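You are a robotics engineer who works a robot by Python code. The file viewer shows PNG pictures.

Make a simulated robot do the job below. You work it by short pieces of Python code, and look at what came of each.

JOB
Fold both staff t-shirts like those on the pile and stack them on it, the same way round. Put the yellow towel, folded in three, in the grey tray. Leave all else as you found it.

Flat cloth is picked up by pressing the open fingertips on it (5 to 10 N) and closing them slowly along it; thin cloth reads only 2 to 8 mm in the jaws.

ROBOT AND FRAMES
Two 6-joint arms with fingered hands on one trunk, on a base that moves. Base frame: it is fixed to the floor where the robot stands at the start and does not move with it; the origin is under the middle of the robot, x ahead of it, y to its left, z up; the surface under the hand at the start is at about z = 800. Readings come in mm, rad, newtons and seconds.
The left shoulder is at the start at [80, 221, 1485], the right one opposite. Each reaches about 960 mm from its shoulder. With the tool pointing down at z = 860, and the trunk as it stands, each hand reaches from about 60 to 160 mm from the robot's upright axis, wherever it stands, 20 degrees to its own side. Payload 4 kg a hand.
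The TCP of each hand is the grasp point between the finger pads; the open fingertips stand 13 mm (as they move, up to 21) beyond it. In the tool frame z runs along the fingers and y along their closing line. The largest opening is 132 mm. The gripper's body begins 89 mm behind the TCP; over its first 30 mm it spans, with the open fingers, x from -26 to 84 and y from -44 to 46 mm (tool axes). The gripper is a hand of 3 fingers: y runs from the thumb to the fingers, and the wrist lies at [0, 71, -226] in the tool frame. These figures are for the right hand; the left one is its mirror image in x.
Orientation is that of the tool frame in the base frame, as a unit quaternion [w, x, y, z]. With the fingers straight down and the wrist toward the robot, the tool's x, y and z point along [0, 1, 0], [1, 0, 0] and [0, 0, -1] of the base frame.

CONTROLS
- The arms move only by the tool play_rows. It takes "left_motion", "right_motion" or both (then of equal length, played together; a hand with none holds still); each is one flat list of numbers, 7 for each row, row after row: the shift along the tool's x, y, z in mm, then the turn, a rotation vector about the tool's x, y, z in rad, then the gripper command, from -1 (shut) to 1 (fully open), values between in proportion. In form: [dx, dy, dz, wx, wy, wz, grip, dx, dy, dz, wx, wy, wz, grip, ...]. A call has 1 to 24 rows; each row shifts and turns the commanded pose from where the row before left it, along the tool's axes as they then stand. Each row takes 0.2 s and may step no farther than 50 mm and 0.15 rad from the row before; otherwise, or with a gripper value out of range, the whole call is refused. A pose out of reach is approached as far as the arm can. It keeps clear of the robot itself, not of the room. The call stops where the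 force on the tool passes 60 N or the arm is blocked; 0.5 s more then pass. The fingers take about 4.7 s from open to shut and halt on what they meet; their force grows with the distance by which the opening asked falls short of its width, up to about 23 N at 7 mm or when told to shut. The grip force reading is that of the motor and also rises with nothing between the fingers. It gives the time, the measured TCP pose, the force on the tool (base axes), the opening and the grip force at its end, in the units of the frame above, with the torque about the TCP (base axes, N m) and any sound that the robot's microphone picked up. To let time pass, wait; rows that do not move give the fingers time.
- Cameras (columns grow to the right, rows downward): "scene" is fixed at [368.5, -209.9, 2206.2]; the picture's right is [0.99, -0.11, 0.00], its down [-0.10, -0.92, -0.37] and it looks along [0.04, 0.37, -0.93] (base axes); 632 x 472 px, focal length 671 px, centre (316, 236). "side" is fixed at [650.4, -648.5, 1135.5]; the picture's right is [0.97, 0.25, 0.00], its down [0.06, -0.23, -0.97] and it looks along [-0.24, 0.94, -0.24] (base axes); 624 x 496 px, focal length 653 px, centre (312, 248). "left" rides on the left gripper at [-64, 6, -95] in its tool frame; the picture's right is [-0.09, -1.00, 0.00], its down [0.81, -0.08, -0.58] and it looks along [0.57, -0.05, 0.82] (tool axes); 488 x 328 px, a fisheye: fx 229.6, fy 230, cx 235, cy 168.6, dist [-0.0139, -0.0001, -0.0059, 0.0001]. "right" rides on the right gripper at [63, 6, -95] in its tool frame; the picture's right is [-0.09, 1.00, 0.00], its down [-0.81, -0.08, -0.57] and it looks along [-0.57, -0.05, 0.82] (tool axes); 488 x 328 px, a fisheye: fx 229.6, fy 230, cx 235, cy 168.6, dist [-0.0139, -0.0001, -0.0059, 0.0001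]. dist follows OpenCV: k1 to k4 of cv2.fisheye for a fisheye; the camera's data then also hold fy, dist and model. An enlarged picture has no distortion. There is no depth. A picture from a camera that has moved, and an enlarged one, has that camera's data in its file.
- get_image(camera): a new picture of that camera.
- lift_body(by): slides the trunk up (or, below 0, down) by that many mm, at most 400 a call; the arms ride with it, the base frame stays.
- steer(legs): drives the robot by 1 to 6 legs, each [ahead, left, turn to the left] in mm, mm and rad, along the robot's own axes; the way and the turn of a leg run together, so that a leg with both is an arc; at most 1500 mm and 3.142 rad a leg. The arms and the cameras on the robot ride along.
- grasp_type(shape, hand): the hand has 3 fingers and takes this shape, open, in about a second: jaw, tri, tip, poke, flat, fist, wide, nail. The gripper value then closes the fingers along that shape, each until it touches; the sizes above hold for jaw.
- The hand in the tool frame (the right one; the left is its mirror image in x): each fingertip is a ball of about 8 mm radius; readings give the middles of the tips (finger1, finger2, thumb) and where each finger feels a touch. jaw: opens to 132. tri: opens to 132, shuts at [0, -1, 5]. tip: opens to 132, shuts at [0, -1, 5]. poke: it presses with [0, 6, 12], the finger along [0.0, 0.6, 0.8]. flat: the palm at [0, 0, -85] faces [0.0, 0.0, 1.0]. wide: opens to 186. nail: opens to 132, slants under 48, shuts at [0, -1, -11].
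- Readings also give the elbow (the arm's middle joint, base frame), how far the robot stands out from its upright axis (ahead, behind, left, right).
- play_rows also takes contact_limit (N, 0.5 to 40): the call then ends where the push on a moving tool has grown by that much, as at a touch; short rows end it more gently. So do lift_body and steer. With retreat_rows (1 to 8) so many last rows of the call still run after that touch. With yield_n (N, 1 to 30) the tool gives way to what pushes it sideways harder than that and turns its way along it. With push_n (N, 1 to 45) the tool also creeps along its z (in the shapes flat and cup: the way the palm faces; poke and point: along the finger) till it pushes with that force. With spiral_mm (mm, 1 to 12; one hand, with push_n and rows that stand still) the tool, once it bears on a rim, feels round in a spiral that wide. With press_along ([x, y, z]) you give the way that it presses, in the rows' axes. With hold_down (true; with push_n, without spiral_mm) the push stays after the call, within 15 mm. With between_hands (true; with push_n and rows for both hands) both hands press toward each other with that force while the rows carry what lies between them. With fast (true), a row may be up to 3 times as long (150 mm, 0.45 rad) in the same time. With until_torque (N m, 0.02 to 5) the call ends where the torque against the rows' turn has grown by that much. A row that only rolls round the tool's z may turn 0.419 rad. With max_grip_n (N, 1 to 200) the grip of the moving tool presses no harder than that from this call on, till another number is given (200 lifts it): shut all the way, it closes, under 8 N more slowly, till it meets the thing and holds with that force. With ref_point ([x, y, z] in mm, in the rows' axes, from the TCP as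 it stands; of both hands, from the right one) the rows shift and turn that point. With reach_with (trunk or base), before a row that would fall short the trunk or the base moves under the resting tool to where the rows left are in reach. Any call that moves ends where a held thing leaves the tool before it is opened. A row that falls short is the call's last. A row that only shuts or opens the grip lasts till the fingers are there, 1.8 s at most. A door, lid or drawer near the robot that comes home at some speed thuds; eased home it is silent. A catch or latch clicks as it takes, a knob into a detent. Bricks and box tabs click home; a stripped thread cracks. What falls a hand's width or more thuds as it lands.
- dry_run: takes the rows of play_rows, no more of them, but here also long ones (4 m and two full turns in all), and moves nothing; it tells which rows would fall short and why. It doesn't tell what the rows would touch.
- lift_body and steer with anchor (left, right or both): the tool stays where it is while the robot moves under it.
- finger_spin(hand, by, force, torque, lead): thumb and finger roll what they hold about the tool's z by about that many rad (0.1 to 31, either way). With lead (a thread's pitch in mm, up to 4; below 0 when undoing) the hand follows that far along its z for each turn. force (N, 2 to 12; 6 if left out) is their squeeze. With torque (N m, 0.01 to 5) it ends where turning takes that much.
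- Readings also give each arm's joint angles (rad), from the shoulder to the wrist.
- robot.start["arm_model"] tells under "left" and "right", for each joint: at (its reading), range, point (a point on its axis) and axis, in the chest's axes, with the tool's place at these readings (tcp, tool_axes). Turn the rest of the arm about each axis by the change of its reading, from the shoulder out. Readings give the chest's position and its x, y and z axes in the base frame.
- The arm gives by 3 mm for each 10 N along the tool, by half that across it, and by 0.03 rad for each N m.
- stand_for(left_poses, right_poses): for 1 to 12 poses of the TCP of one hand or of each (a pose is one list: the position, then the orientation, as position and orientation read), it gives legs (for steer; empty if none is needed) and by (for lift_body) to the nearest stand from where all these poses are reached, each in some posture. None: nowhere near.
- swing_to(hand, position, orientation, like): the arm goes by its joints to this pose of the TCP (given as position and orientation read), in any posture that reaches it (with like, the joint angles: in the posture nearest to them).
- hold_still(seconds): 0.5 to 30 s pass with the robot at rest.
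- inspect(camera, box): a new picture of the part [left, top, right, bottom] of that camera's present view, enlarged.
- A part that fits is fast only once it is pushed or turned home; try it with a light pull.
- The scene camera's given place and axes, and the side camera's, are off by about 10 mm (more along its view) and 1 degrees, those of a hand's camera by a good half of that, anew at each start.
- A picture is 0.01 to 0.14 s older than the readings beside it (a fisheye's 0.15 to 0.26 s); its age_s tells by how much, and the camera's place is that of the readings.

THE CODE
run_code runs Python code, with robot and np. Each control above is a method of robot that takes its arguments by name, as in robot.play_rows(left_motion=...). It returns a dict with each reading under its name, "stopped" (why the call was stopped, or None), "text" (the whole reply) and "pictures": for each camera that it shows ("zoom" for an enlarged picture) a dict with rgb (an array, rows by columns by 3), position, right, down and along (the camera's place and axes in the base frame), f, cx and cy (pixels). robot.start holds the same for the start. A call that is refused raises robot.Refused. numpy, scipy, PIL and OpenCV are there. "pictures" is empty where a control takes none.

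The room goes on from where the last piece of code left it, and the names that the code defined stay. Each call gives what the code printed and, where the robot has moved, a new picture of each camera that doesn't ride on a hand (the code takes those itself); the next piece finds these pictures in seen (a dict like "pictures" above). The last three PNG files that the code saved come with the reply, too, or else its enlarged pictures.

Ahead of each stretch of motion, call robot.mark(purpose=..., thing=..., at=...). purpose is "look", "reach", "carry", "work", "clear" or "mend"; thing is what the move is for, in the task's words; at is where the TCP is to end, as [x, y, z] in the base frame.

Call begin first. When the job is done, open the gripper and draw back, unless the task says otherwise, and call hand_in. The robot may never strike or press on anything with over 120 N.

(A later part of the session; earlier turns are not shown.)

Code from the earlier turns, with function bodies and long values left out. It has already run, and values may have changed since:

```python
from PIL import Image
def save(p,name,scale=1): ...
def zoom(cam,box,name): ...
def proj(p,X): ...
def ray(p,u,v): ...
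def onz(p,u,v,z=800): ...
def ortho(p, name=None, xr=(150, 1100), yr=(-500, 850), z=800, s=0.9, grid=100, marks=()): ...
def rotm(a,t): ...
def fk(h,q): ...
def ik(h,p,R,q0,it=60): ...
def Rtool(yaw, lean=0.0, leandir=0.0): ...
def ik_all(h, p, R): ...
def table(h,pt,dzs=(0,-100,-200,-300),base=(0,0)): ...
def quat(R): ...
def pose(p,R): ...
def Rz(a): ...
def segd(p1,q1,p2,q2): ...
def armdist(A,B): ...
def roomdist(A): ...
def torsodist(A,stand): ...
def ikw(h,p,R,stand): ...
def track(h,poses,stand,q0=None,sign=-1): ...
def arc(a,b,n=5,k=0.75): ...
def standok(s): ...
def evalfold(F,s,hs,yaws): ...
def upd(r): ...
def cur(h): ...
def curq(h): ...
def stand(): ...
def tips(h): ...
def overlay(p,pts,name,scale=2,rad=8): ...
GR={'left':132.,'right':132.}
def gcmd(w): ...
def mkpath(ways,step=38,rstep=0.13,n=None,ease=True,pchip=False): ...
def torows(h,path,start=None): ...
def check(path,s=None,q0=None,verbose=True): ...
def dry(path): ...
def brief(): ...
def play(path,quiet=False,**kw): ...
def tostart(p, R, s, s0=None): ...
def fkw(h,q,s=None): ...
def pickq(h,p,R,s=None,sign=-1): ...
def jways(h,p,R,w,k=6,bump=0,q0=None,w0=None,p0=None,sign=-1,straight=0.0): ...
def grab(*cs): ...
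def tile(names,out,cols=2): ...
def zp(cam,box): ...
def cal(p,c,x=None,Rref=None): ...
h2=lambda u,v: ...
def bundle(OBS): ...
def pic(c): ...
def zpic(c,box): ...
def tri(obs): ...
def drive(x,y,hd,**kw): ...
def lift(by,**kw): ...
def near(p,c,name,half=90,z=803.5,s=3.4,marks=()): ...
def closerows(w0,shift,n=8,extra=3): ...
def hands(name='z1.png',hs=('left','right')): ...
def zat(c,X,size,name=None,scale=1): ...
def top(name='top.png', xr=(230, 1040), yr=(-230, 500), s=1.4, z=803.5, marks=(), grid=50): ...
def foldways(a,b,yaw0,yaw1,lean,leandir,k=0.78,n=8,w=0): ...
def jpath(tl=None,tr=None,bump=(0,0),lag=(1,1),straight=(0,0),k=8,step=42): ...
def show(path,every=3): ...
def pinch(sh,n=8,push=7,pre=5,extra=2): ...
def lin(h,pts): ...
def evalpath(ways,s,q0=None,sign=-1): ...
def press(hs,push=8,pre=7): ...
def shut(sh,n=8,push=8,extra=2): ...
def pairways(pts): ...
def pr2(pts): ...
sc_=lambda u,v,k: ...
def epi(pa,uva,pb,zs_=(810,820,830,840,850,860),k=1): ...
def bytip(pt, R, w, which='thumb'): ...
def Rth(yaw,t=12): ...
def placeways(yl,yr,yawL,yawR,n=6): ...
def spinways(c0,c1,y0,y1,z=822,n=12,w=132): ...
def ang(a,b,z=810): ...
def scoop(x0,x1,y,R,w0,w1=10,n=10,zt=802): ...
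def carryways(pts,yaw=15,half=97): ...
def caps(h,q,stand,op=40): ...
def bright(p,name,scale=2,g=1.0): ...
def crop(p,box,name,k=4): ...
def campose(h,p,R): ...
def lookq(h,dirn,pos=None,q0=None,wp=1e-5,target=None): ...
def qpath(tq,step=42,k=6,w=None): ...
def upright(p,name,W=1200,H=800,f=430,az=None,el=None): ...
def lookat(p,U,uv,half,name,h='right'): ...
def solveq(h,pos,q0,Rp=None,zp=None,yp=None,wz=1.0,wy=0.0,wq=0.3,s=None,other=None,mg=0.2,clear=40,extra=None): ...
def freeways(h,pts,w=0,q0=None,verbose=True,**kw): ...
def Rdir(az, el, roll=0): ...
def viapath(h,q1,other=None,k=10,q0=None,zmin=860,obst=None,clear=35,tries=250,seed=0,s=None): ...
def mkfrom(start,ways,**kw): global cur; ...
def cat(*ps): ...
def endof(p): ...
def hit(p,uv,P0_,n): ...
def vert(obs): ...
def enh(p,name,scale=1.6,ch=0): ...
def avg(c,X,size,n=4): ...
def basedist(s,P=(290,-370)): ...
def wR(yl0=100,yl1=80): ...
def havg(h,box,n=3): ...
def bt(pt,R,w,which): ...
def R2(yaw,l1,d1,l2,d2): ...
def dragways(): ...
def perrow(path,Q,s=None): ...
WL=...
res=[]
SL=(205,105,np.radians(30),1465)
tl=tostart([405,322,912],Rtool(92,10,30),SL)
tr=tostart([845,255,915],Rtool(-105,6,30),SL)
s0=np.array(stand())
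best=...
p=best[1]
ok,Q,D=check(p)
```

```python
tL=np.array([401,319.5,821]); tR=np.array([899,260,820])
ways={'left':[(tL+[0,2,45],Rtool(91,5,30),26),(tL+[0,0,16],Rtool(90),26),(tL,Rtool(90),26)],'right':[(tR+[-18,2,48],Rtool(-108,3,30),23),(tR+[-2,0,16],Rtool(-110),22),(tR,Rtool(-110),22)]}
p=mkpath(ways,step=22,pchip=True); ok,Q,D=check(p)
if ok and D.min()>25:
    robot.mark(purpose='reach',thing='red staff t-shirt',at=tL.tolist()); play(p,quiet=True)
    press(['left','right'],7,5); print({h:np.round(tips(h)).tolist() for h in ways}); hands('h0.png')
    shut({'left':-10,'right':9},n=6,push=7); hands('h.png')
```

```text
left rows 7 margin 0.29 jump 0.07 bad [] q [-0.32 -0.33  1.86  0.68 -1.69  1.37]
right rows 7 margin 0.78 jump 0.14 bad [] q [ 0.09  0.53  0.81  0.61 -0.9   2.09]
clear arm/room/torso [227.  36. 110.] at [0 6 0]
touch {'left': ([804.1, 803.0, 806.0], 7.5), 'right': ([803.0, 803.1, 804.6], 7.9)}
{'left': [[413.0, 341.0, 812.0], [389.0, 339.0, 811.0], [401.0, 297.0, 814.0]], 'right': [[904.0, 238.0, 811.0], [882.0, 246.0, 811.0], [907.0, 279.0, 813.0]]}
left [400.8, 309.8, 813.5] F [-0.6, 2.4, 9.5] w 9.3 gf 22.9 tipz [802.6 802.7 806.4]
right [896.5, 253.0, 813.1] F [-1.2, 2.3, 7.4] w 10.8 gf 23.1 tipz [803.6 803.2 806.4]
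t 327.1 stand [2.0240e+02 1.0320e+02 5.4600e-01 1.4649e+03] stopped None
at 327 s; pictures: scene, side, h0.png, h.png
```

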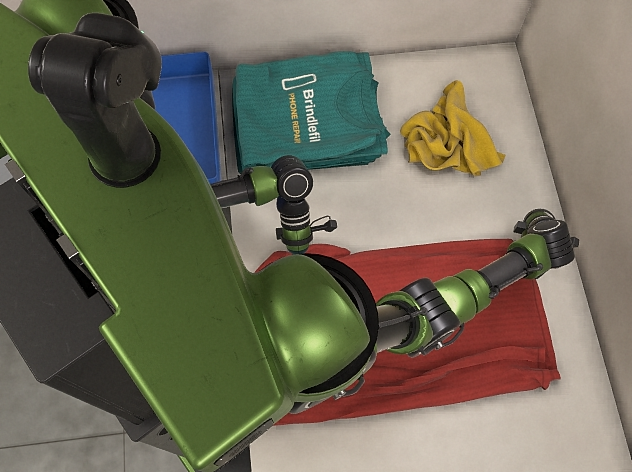

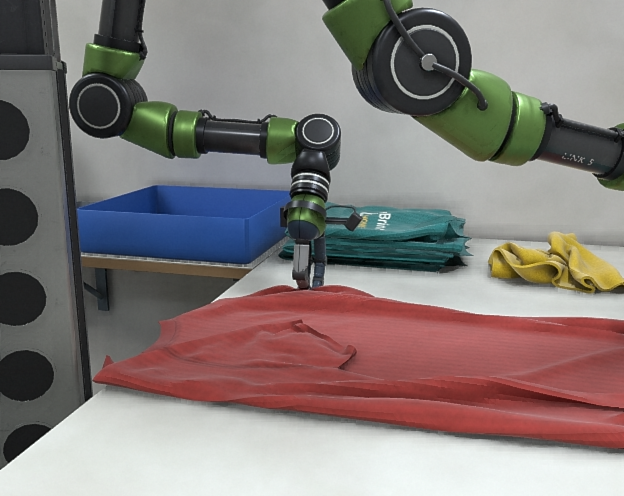

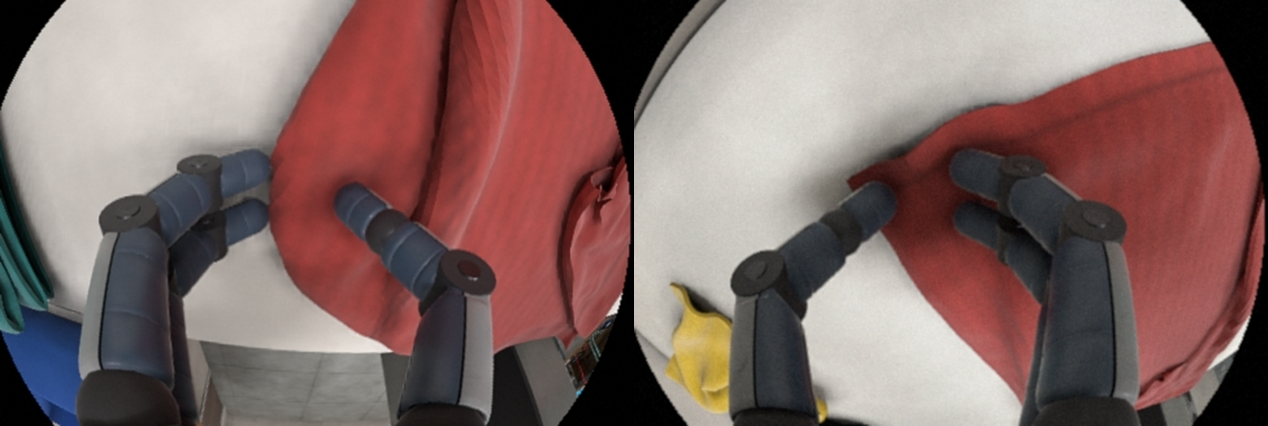

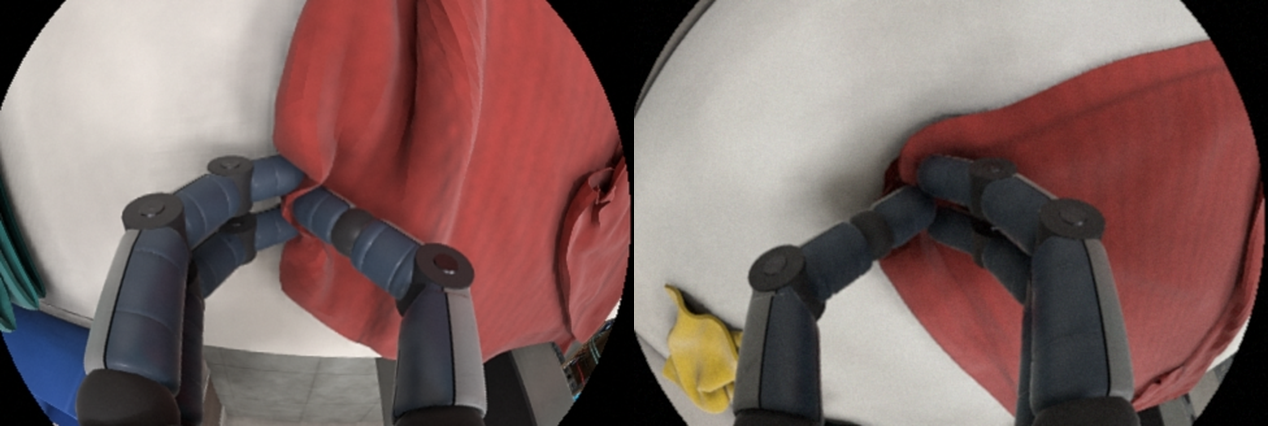

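```python
pl=cur('left')[0]; pr=cur('right')[0]
ways={'left':foldways(pl,[404,108,834],90,95,28,80,k=1.15,n=6),'right':foldways(pr,[897,172,828],-110,-82,25,90,k=1.2,n=6)}
p=mkpath(ways,step=30); ok,Q,D=check(p)
if ok and D.min()>20:
    robot.mark(purpose='work',thing='red staff t-shirt',at=[404,108,834]); play(p)
    top('top.png',xr=(180,1040),yr=(-130,500),s=1.4); hands('h.png'); save(zpic('side',[130,230,450,430]),'a.png',1.7)
```

```text
left rows 13 margin 0.34 jump 0.14 bad [] q [-1.42 -0.09  1.7   0.04 -1.36  2.48]
right rows 13 margin 0.60 jump 0.11 bad [] q [ 0.43  0.52  0.69  1.16 -1.41  1.18]
clear arm/room/torso [115.  32.  91.] at [ 9 10 12]
left [404.0, 107.8, 831.9] F [0.4, -0.1, 0.4] w 7.2 gf 23.6 tipz [826.4 822.7 821.5]
right [896.2, 170.3, 824.6] F [0.0, 1.0, -0.5] w 3.2 gf 23.2 tipz [814.1 809.5 817.5]
t 330.9 stand [2.0250e+02 1.0310e+02 5.4600e-01 1.4648e+03] stopped None
at 331 s; pictures: scene, side, top.png, h.png, a.png
```

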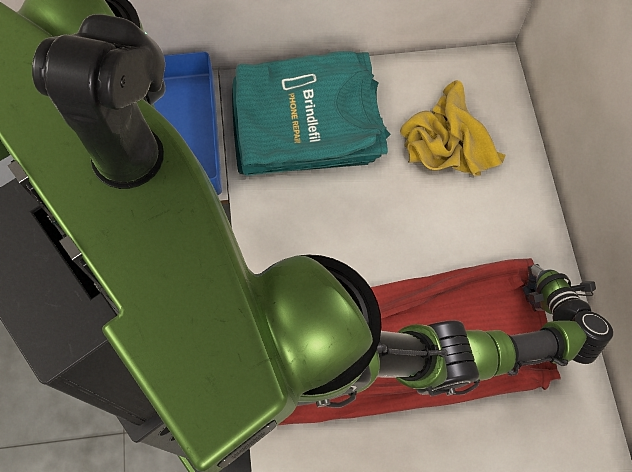

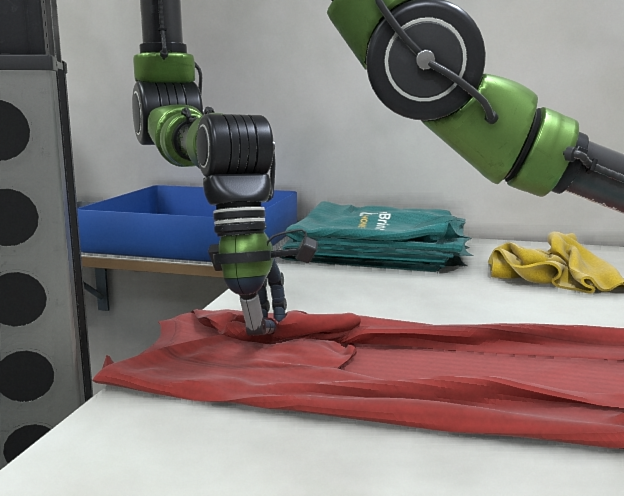

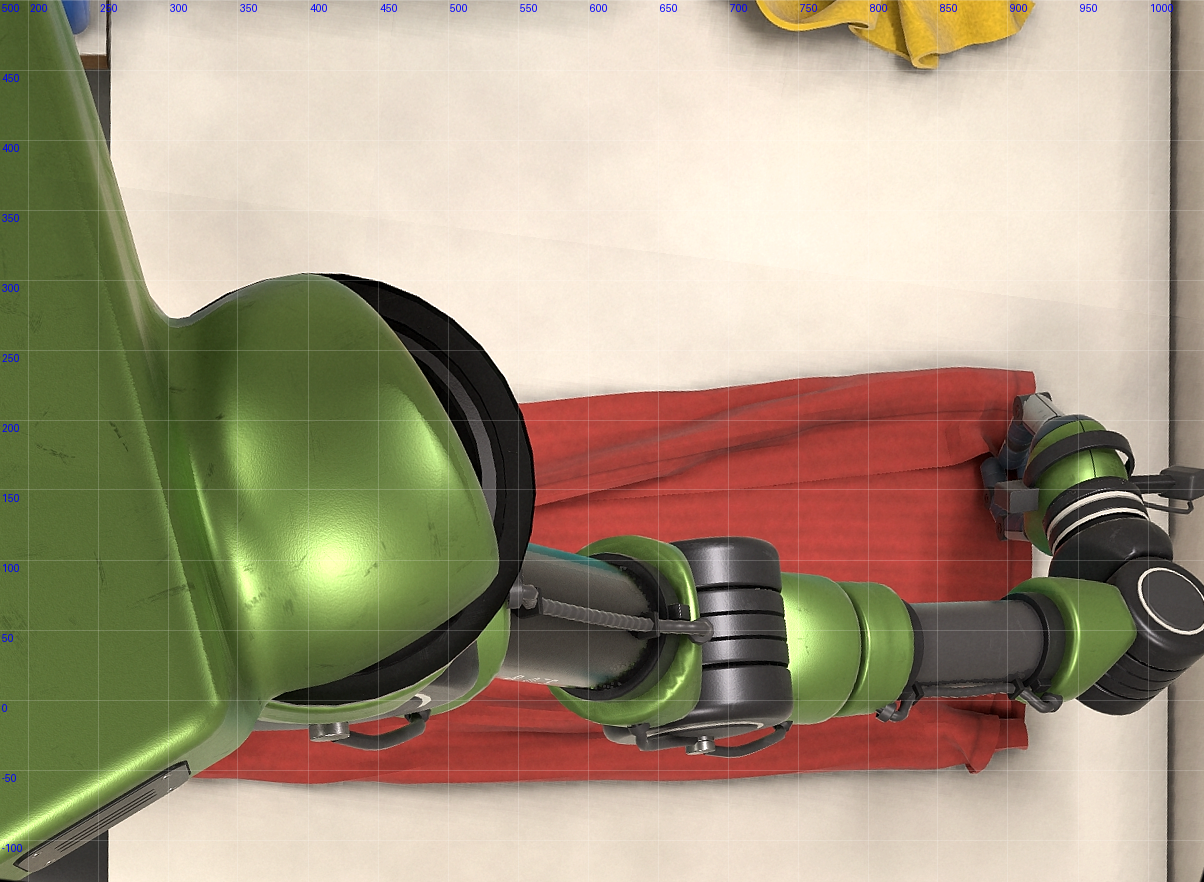

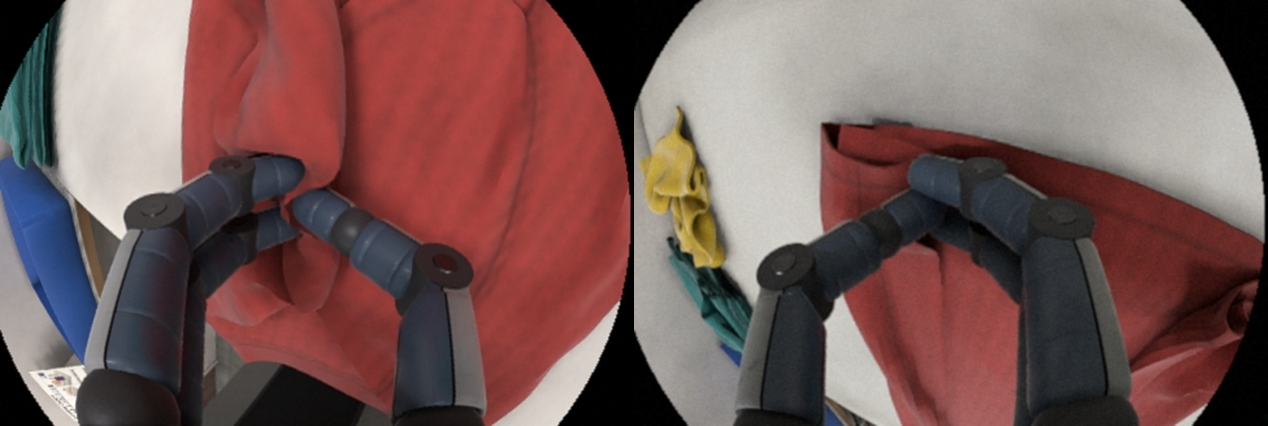

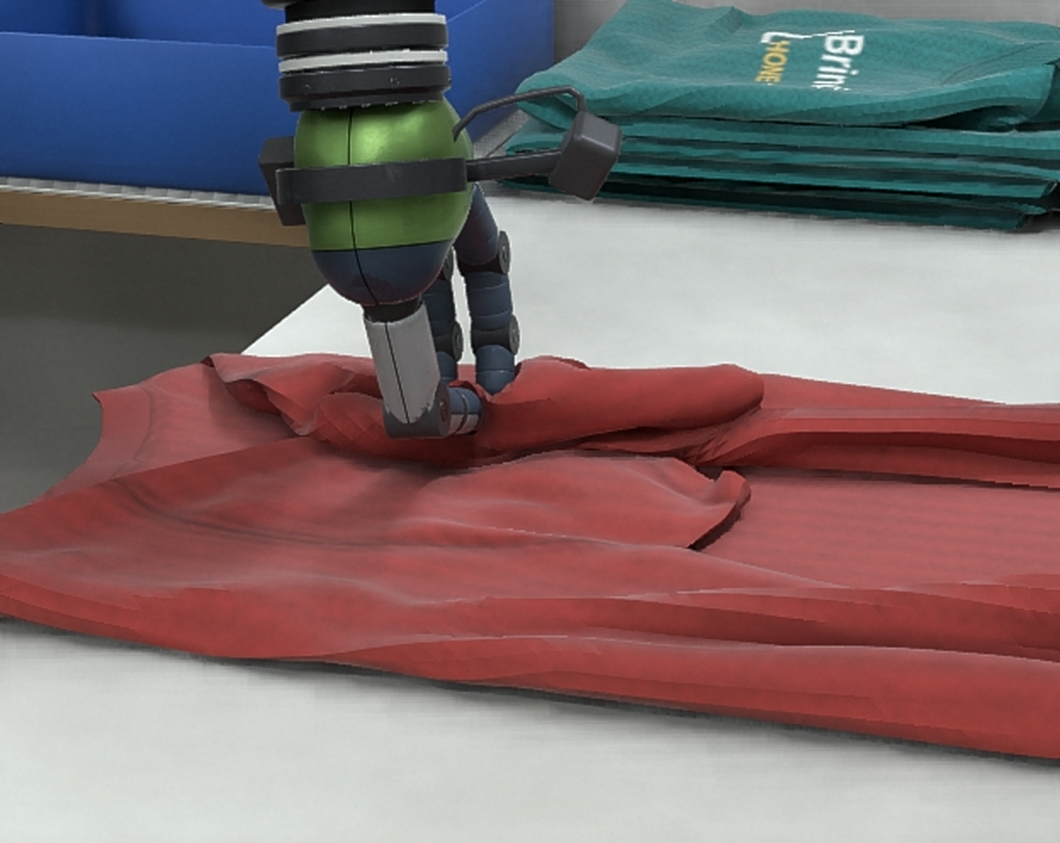

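```python
PL=pic('left'); near(PL,[390,130],'c.png',half=140,z=812,s=3.2)
ZR=havg('right',[120,70,320,250]); Image.fromarray(np.clip(ZR['rgb']*1.5,0,255).astype(np.uint8)).resize((900,900)).save('b.png')
z=zat('scene',[860,190,815],200,'a.png',1.5)
```

```text
at 331 s; pictures: c.png, b.png, a.png
```

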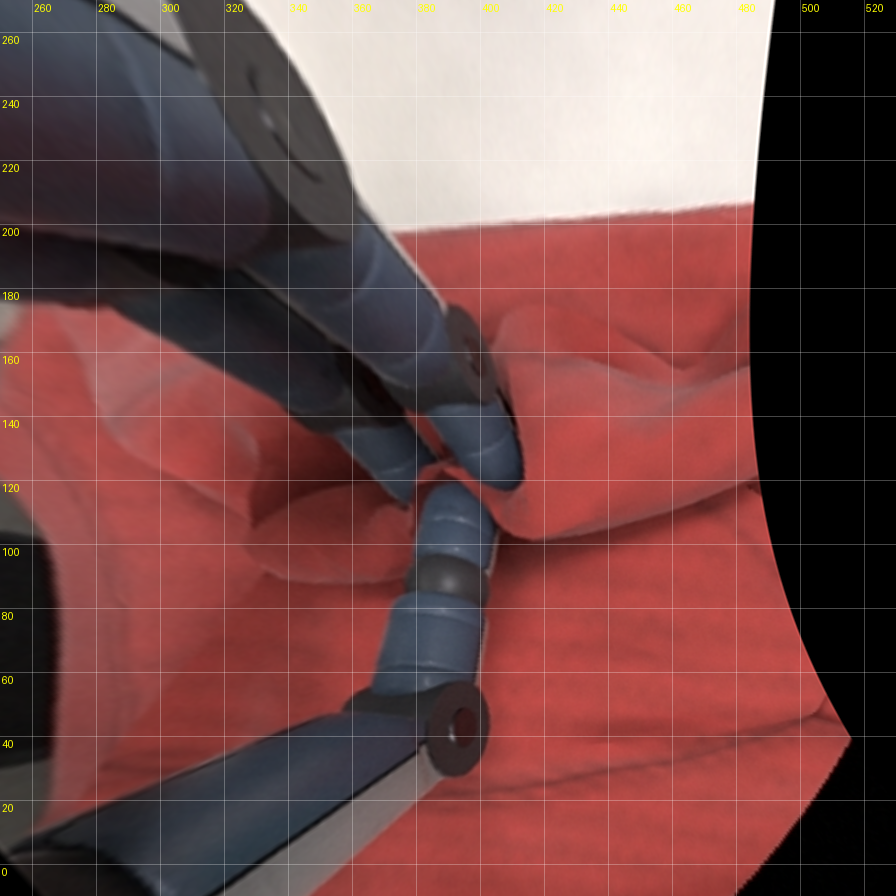

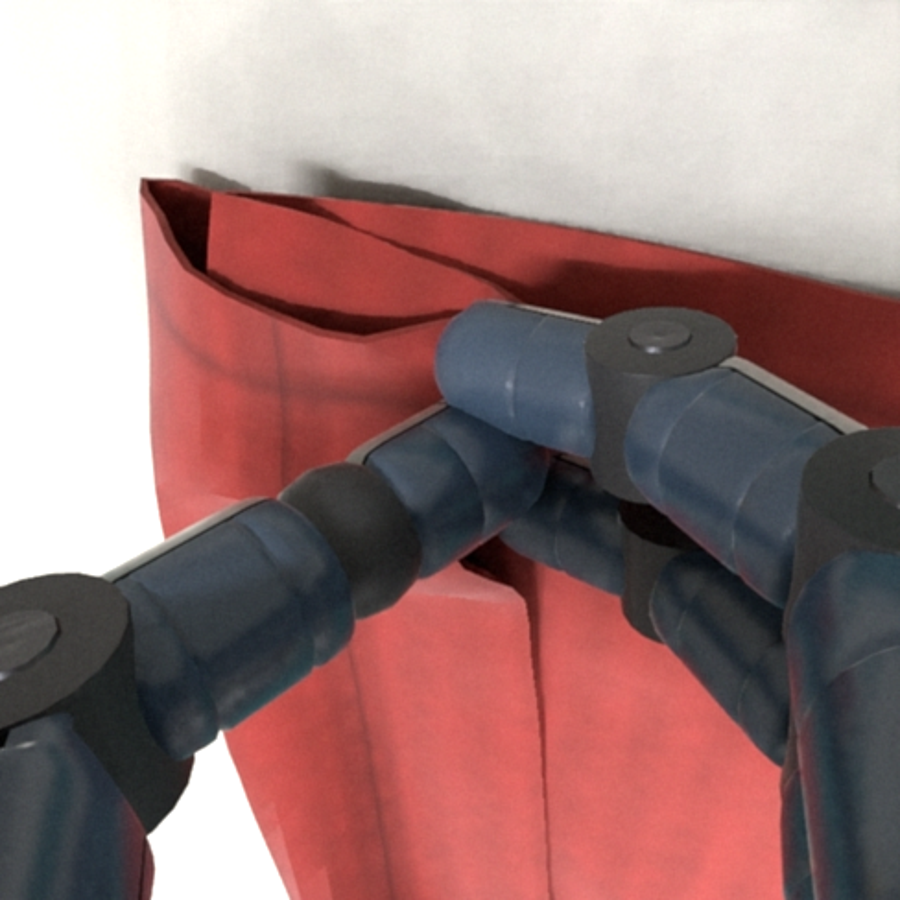

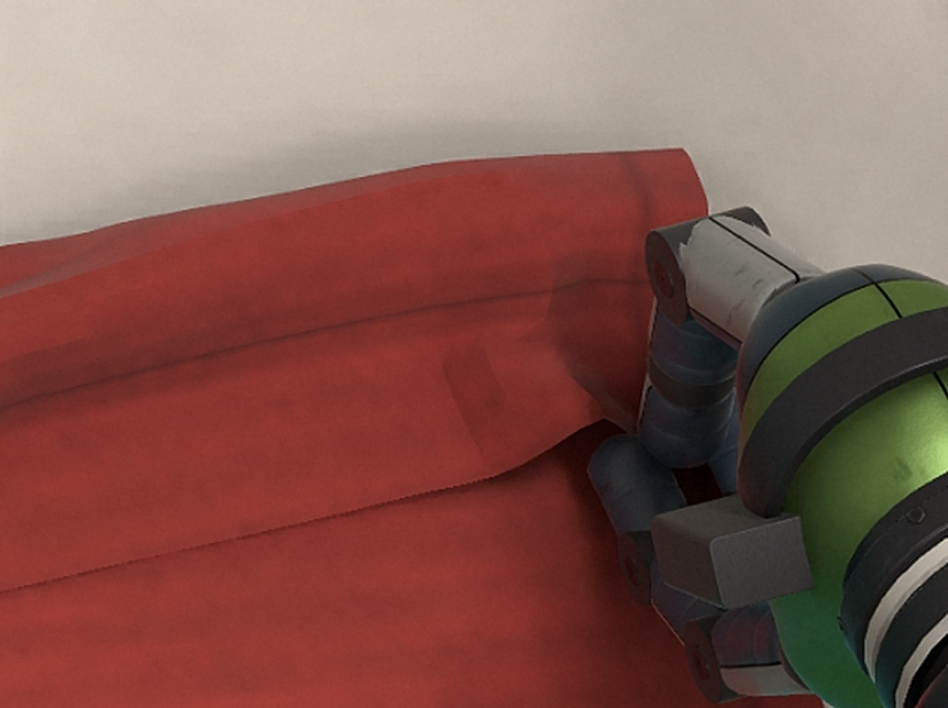

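```python
ways={'left':[([404,118,830],Rtool(95,26,80),0),([404,130,829],Rtool(94,22,80),0)],
      'right':[([896,153,829],Rtool(-83,25,90),0),([896,136,826],Rtool(-84,22,90),0)]}
p=mkpath(ways,step=14); ok,Q,D=check(p)
if ok and D.min()>20:
    robot.mark(purpose='work',thing='red staff t-shirt',at=[896,136,826]); play(p)
    top('top.png',xr=(480,1040),yr=(-130,300),s=1.7); hands('h.png')
    PL=pic('left'); near(PL,[390,130],'c.png',half=140,z=812,s=2.6)
```

```text
left rows 5 margin 0.46 jump 0.04 bad [] q [-1.31 -0.17  1.78  0.17 -1.31  2.35]
right rows 5 margin 0.57 jump 0.04 bad [] q [ 0.49  0.48  0.78  1.09 -1.44  1.24]
clear arm/room/torso [152.  33.  93.] at [0 0 0]
left [404.2, 129.8, 828.7] F [0.1, -0.7, 0.4] w 7.2 gf 22.9 tipz [821.9 817.8 818.7]
right [895.3, 136.6, 826.6] F [-0.5, 1.3, 0.1] w 3.2 gf 23.0 tipz [816.  811.9 819.6]
t 332.4 stand [2.0250e+02 1.0320e+02 5.4600e-01 1.4648e+03] stopped None
at 333 s; pictures: scene, side, top.png, h.png, c.png
```

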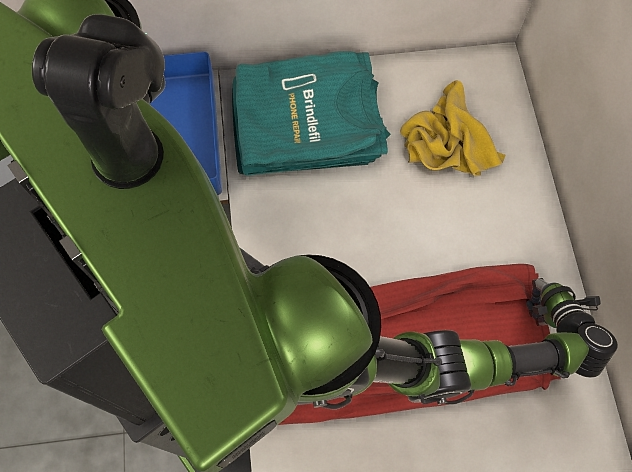

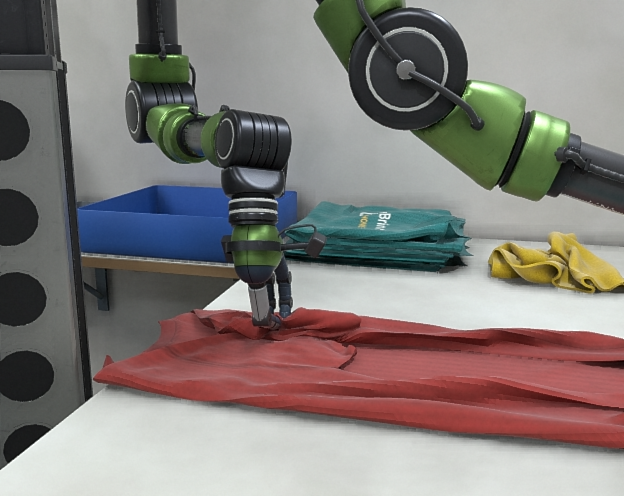

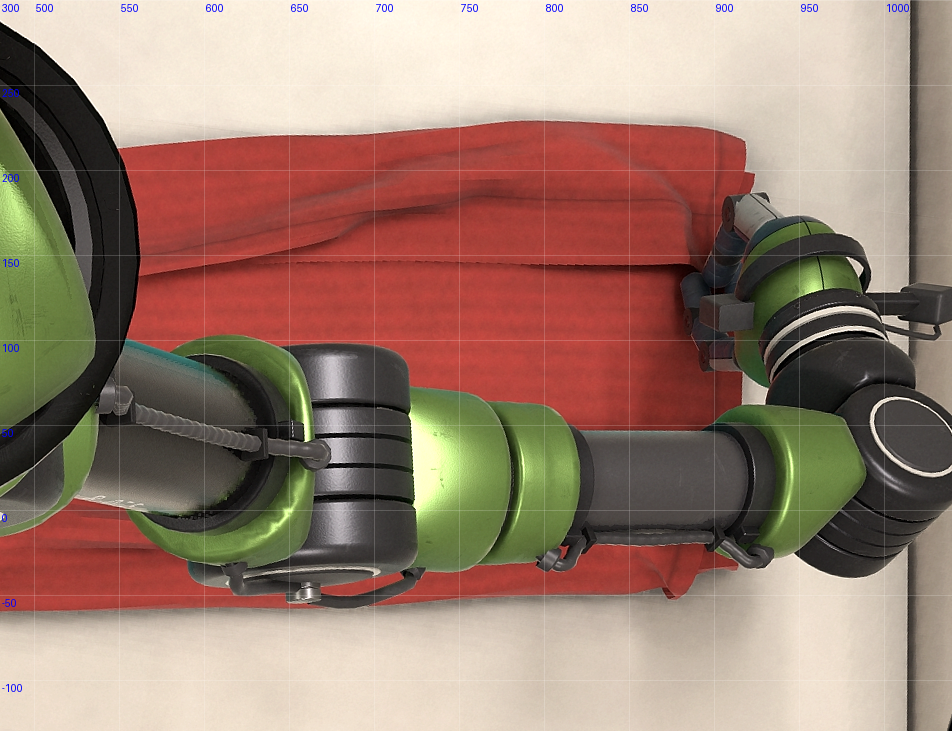

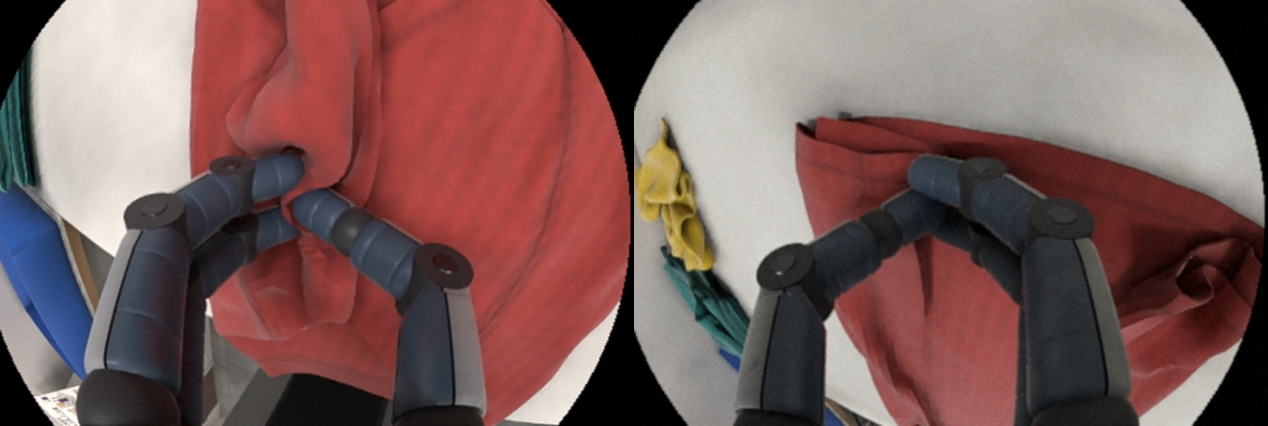

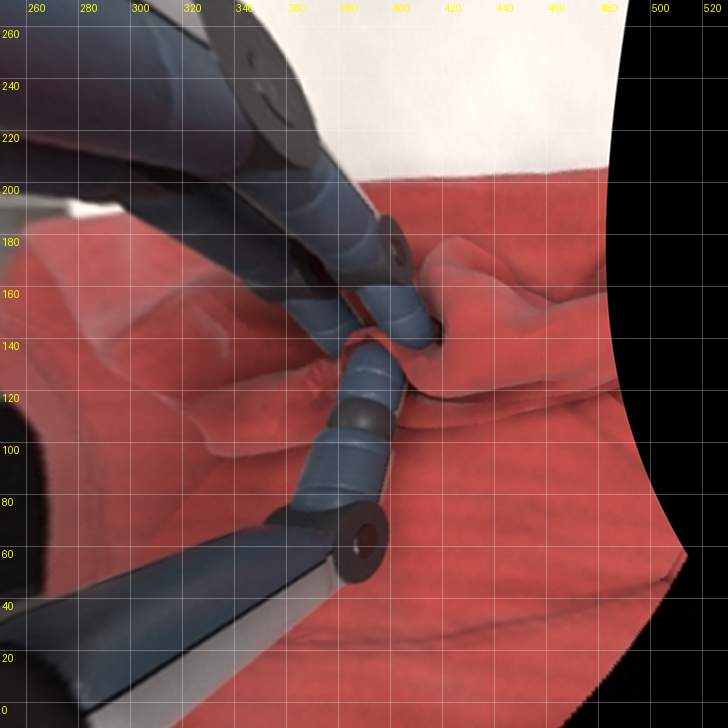

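```python
Lw=[bt([404,142,828],Rtool(94,14,85),22,'f'),bt([408,160,858],Rtool(93,2,85),36,'f'),bt([416,188,846],Rtool(92,8,-90),44,'f'),bt([418,190,819],Rtool(92,12,-90),46,'f'),
    bt([417,135,818],Rtool(92,12,-90),46,'f'),bt([413,80,817],Rtool(92,13,-85),46,'f'),bt([408,32,816],Rtool(92,15,-80),46,'f'),bt([404,34,875],Rtool(92,18,-70),46,'f')]
pr,Rr=cur('right')
Rw=[(pr+[0,-3,2],Rtool(-84,22,90),16),(pr+[0,-12,8],Rtool(-85,22,90),26),(pr+[-2,-20,30],Rtool(-86,20,80),28),(pr+[-6,-22,55],Rtool(-87,18,70),28)]
Rw+=[(pr+[-10,-22,70],Rtool(-88,16,60),28)]*4
p=mkpath({'left':Lw,'right':Rw},step=24,pchip=True,ease=False); ok,Q,D=check(p); print(perrow(p,Q))
if ok and D.min()>25:
    robot.mark(purpose='work',thing='red staff t-shirt',at=[404,8,895]); play(p)
    save(zpic('side',[70,260,450,450]),'a.png',1.7); hands('h.png'); PL=pic('left'); near(PL,[390,80],'c.png',half=170,z=812,s=2.6)
```

```text
left rows 15 margin 0.61 jump 0.20 bad [] q [-1.26 -0.23  1.91  0.76 -0.98  2.08]
right rows 15 margin 0.52 jump 0.18 bad [] q [ 0.47  0.26  1.38  0.93 -1.47  1.54]
clear arm/room/torso [ 72.  33. 116.] at [14  0 14]
[162, 171, 178, 185, 190, 184, 160, 139, 127, 116, 104, 96, 96, 86, 72]
left [404.1, 6.9, 896.9] F [0.0, 0.1, 0.1] w 45.3 gf 0.1 tipz [876.1 874.1 894.2]
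right [885.4, 114.3, 896.4] F [0.1, -0.7, -1.4] w 27.2 gf 0.1 tipz [880.6 876.9 890.3]
t 336.2 stand [2.0250e+02 1.0320e+02 5.4600e-01 1.4648e+03] stopped None
at 336 s; pictures: scene, side, a.png, h.png, c.png
```

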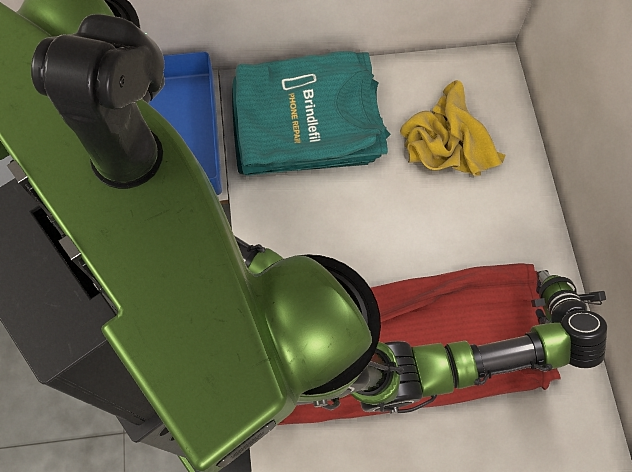

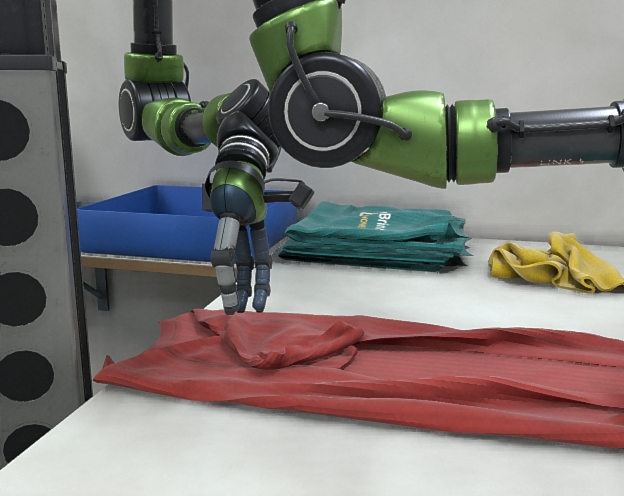

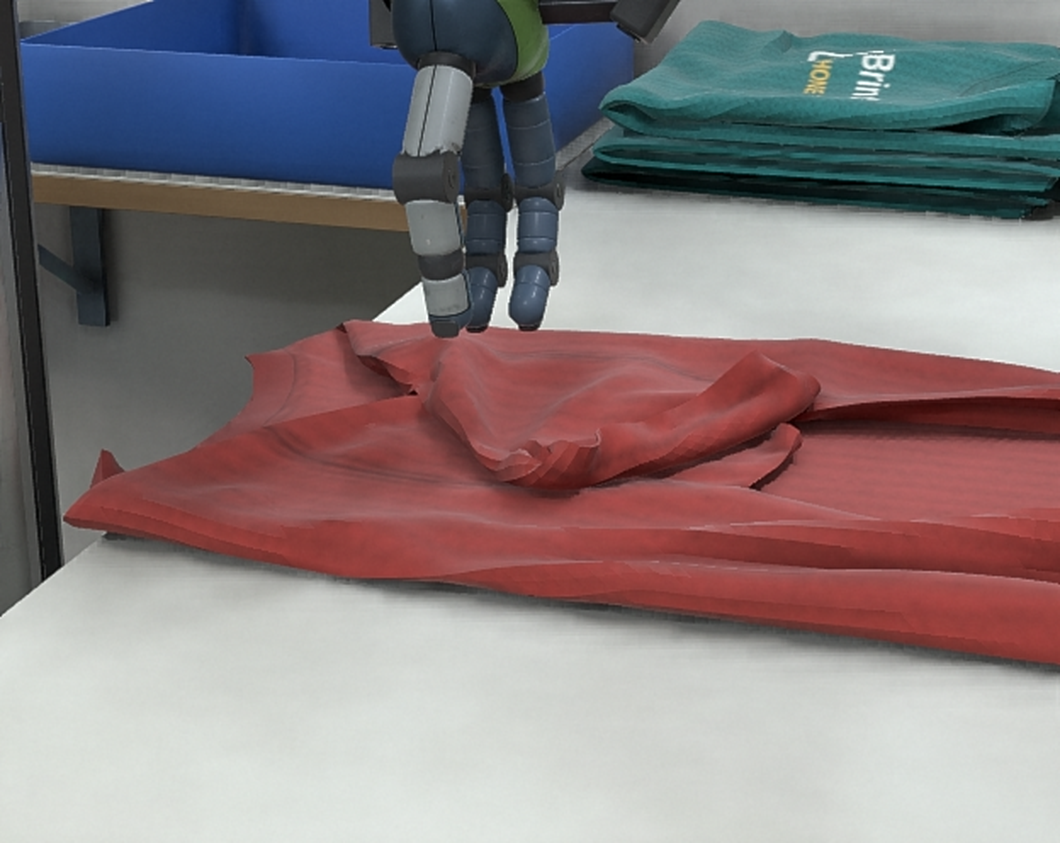

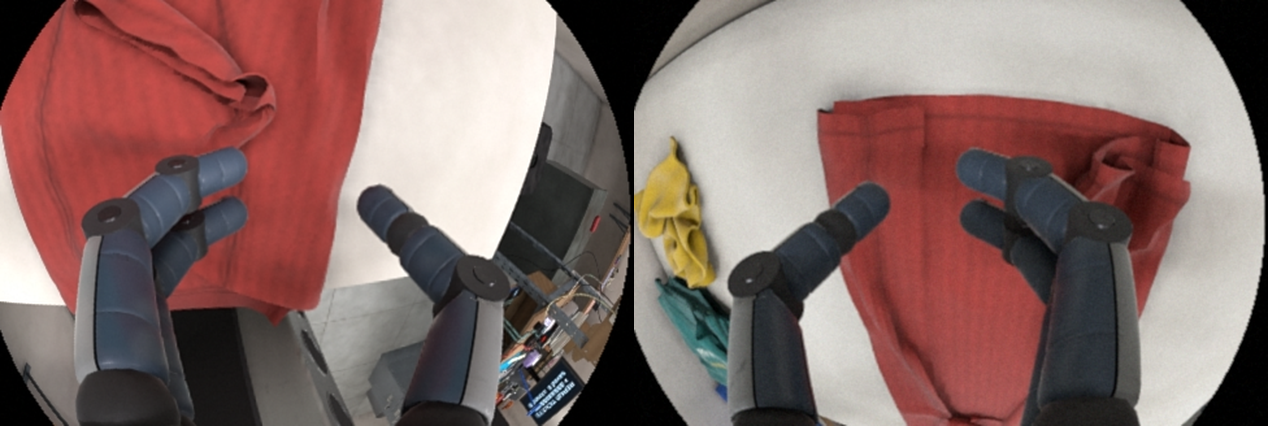

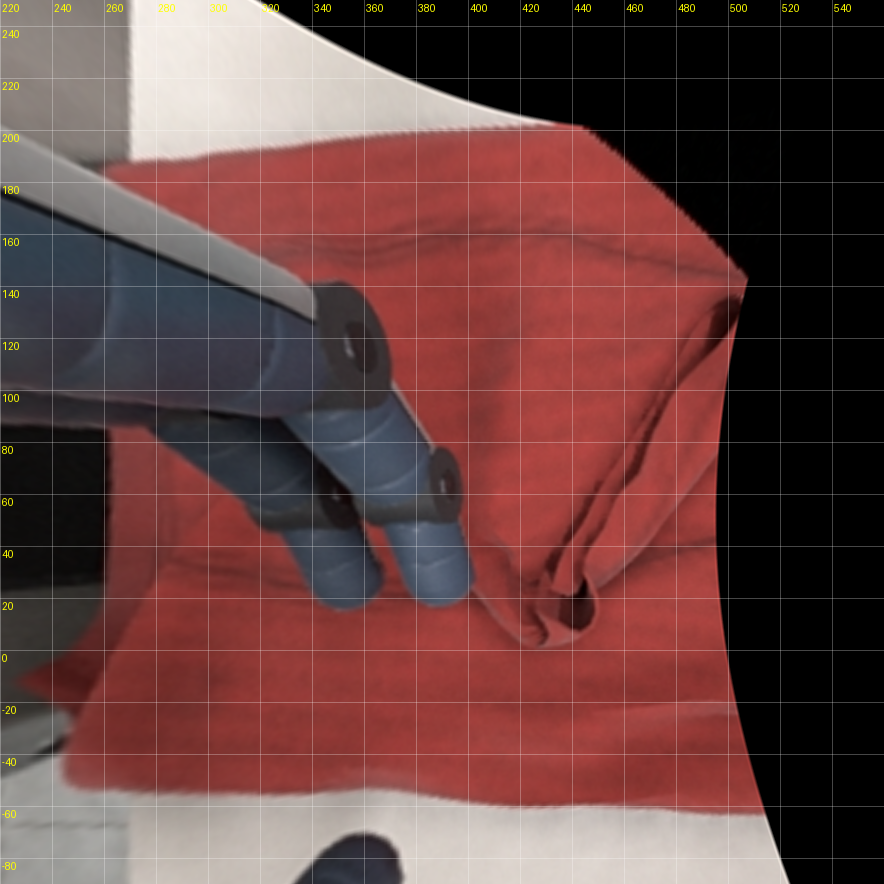

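```python
brief(); print(GR)
def HF(yc=68,half=97):
    pts=[(255,900,38),(268,800,38),(236,800,38),(245,880,40),(275,1020,45),(305,1110,48),(420,1115,42),(540,1065,36),(640,975,30),(695,885,24),(712,835,20),(430,825,32)]
    return {h:[([x,yc+sg*half,z],Rtool(0,l,0),0) for x,z,l in pts] for h,sg in (('left',1),('right',-1))}
res=[]
for bx in (0,20,40,60,80):
  for cz in (1400,1430,1465,1500):
    s=(bx,68,0,cz); e=evalpath(HF(),s)
    if e: res.append((round(min(e[0]*200,e[1][2]),1),(bx,cz),round(e[0],2),np.round(e[1]).tolist()))
res.sort(reverse=True)
for r in res[:10]: print(r)
if not res:
    s=(40,68,0,1465)
    for p_,R_,w_ in HF()['left']: print(p_,[(np.round(q,2).tolist(),round(m,2)) for q,m in ikw('left',p_,R_,s) if q[4]<0])
```

```text
left [404.1, 6.9, 896.9] F [0.0, 0.1, 0.1] w 45.3 gf 0.1 tipz [876.1 874.1 894.2]
right [885.4, 114.3, 896.4] F [0.1, -0.7, -1.4] w 27.2 gf 0.1 tipz [880.6 876.9 890.3]
t 336.2 stand [2.0250e+02 1.0320e+02 5.4600e-01 1.4648e+03] stopped None
{'left': 46.0, 'right': 28.0}
[255, 165, 900] [([-1.16, -0.69, 2.28, 0.04, -1.61, 1.16], np.float64(0.29))]
[268, 165, 800] [([-1.07, -0.61, 1.95, 0.03, -1.36, 1.06], np.float64(0.54))]
[236, 165, 800] [([-1.29, -0.64, 1.96, 0.04, -1.33, 1.28], np.float64(0.51))]
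[245, 165, 880] [([-1.28, -0.7, 2.22, 0.0, -1.52, 1.28], np.float64(0.35))]
[275, 165, 1020] []
[305, 165, 1110] []
[420, 165, 1115] []
[540, 165, 1065] []
[640, 165, 975] []
[695, 165, 885] [([-0.22, 0.53, 1.03, 0.06, -1.83, 0.23], np.float64(0.17))]
[712, 165, 835] [([-0.21, 0.76, 0.46, 0.07, -1.57, 0.2], np.float64(0.43))]
[430, 165, 825] [([-0.46, -0.26, 1.83, 0.06, -1.69, 0.46], np.float64(0.32))]
at 336 s; pictures: none, as the robot has not moved
```

```python
def leans(x,z,s,y=165):
    o=[]
    for l in range(0,91,5):
        so=[a for a in ikw('left',[x,y,z],Rtool(0,l,0),s) if a[0][4]<0]
        if so and so[0][1]>0.15 and so[0][0][2]>0.4 and torsodist(caps('left',so[0][0],s),s)>40: o.append(l)
    return (o[0],o[-1]) if o else None
for cz in (1520,1560):
  for bx in (-40,-10):
    s=(bx,68,0,cz); print(s,[((x,z),leans(x,z,s)) for x,z in [(270,880),(268,800),(236,795),(245,880),(270,980),(290,1075),(320,1075)]])
  for bx in (190,210):
    s=(bx,68,0,cz); print(s,[((x,z),leans(x,z,s)) for x,z in [(510,1075),(600,1020),(680,930),(735,835),(760,835),(790,835),(440,825),(470,825)]])
```

```text
(-40, 68, 0, 1520) [((270, 880), (25, 90)), ((268, 800), (10, 90)), ((236, 795), (10, 80)), ((245, 880), (20, 90)), ((270, 980), (35, 90)), ((290, 1075), (70, 90)), ((320, 1075), (65, 90))]
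(-10, 68, 0, 1520) [((270, 880), (20, 85)), ((268, 800), (10, 85)), ((236, 795), (5, 65)), ((245, 880), (20, 70)), ((270, 980), (35, 85)), ((290, 1075), (70, 90)), ((320, 1075), (70, 90))]
(190, 68, 0, 1520) [((510, 1075), (70, 90)), ((600, 1020), (45, 90)), ((680, 930), (35, 90)), ((735, 835), (5, 90)), ((760, 835), (10, 90)), ((790, 835), (15, 90)), ((440, 825), (10, 70)), ((470, 825), (15, 85))]
(210, 68, 0, 1520) [((510, 1075), (70, 90)), ((600, 1020), (45, 90)), ((680, 930), (35, 90)), ((735, 835), (10, 90)), ((760, 835), (5, 90)), ((790, 835), (10, 90)), ((440, 825), (10, 60)), ((470, 825), (15, 75))]
(-40, 68, 0, 1560) [((270, 880), (15, 90)), ((268, 800), (0, 90)), ((236, 795), (0, 80)), ((245, 880), (15, 90)), ((270, 980), (30, 90)), ((290, 1075), (45, 90)), ((320, 1075), (45, 90))]
(-10, 68, 0, 1560) [((270, 880), (15, 85)), ((268, 800), (0, 85)), ((236, 795), (0, 65)), ((245, 880), (15, 70)), ((270, 980), (30, 85)), ((290, 1075), (55, 90)), ((320, 1075), (45, 90))]
(190, 68, 0, 1560) [((510, 1075), (45, 90)), ((600, 1020), (40, 90)), ((680, 930), (30, 90)), ((735, 835), (10, 90)), ((760, 835), (15, 85)), ((790, 835), (25, 85)), ((440, 825), (5, 70)), ((470, 825), (5, 85))]
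(210, 68, 0, 1560) [((510, 1075), (55, 90)), ((600, 1020), (40, 90)), ((680, 930), (30, 90)), ((735, 835), (5, 90)), ((760, 835), (10, 90)), ((790, 835), (20, 85)), ((440, 825), (5, 60)), ((470, 825), (5, 75))]
at 336 s; pictures: none, as the robot has not moved
```

```python
SH=(-20,68,0.0,1560)
robot.mark(purpose='reach',thing='red staff t-shirt',at=[268,165,900])
lift(SH[3]-stand()[3])
tl=tostart([268,166,905],Rtool(0,42,0),SH); tr=tostart([268,-30,905],Rtool(0,42,0),SH)
print(np.round(tl[0]),np.round(tr[0]))
best=None
for lg in ((1,1),(0.8,1.3),(0.7,1.6)):
  for st in ((0,0),(0.5,0.5),(1,1)):
    p=jpath(tl+(70,),tr+(70,),bump=(0,0),lag=lg,straight=st,step=44); ok,Q,D=check(p,verbose=False)
    zmin=min(a[0][2] for h in p for a in p[h]); pr_=perrow(p,Q)
    print(lg,st,ok,np.round(D),len(p['left']),round(zmin),pr_[-6:])
    sc=min(D[0],20)+0.1*min(pr_[:-4])-2*len(p['left'])
    if ok and zmin>890 and (best is None or sc>best[0]): best=(sc,p,D)
p=best[1]; ok,Q,D=check(p); print(perrow(p,Q))
```

```text
left [403.8, 6.6, 991.1] F [0.4, 0.0, 0.3] w 45.3 gf 0.1 tipz [970.3 968.3 988.4]
right [885.4, 114.0, 991.0] F [0.1, 0.3, -1.3] w 27.2 gf 0.2 tipz [975.2 971.5 984.9]
t 337.9 stand [2.025e+02 1.032e+02 5.460e-01 1.560e+03] stopped None
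[398. 337. 905.] [500. 169. 905.]
(1, 1) (0, 0) True [  9.  72. 118.] 19 889 [9, 12, 16, 11, 18, 26]
(1, 1) (0.5, 0.5) True [ 21.  71. 111.] 19 905 [40, 37, 33, 21, 22, 26]
(1, 1) (1, 1) True [25. 69. 97.] 19 905 [74, 63, 52, 32, 25, 26]
(0.8, 1.3) (0, 0) True [ 21.  65. 119.] 20 889 [34, 35, 29, 21, 22, 26]
(0.8, 1.3) (0.5, 0.5) True [ 25.  64. 111.] 20 905 [64, 59, 44, 30, 25, 26]
(0.8, 1.3) (1, 1) True [26. 63. 97.] 20 905 [95, 84, 61, 40, 28, 26]
(0.7, 1.6) (0, 0) True [ 23.  61. 119.] 21 889 [47, 45, 36, 25, 23, 26]
(0.7, 1.6) (0.5, 0.5) True [ 26.  61. 111.] 21 905 [77, 69, 51, 34, 26, 26]
(0.7, 1.6) (1, 1) True [26. 60. 98.] 21 905 [108, 94, 67, 44, 30, 26]
left rows 19 margin 0.54 jump 0.10 bad [] q [-0.83 -0.55  1.93 -0.02 -1.36  0.84]
right rows 19 margin 0.33 jump 0.12 bad [] q [-0.83 -0.55  1.93 -0.02 -1.36  0.83]
clear arm/room/torso [25. 69. 97.] at [17  0 11]
[71, 69, 69, 71, 77, 87, 101, 120, 128, 135, 126, 106, 88, 74, 63, 52, 32, 25, 26]
at 338 s; pictures: scene, side
```

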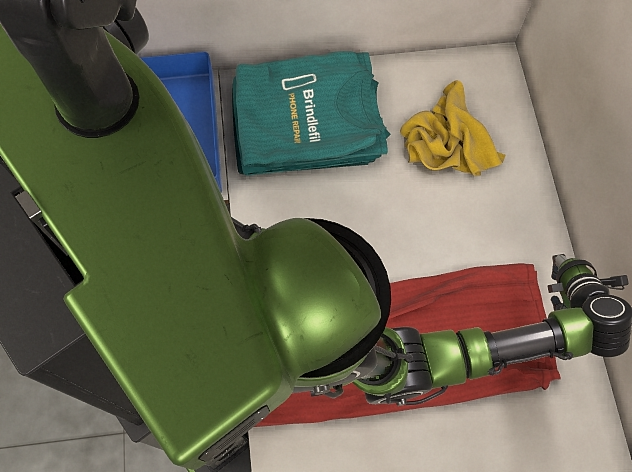

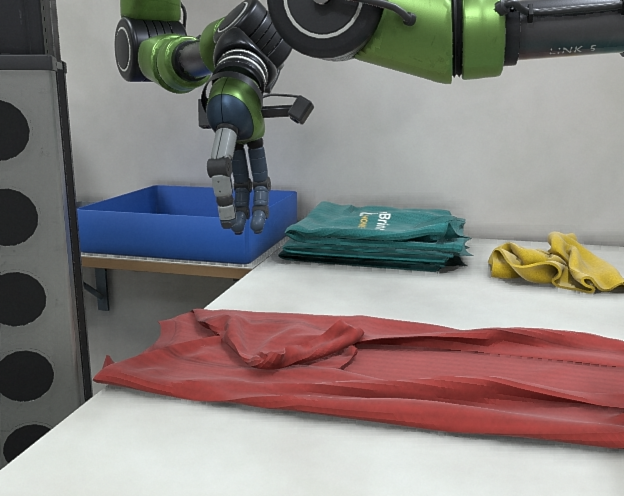

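```python
robot.mark(purpose='reach',thing='red staff t-shirt',at=[268,166,905])
r=play(p,quiet=True)
if not r['stopped']:
    drive(*SH[:3]); top('top.png',xr=(180,1000),yr=(-130,300),s=1.5,z=810)
    z=zat('scene',[270,65,810],330,'c.png',1.6); save(zpic('side',[60,270,330,430]),'a.png',1.6)
```

```text
left [264.1, 167.2, 906.7] F [-0.3, -0.6, 0.0] w 68.4 gf 0.0 tipz [924.  923.8 867.5]
right [266.8, -28.2, 905.4] F [0.6, -2.0, -0.9] w 69.9 gf 0.1 tipz [922.2 921.6 865. ]
t 345.4 stand [-1.9600e+01  7.1100e+01  1.0000e-03  1.5599e+03] stopped None
at 345 s; pictures: scene, side, top.png, c.png, a.png
```

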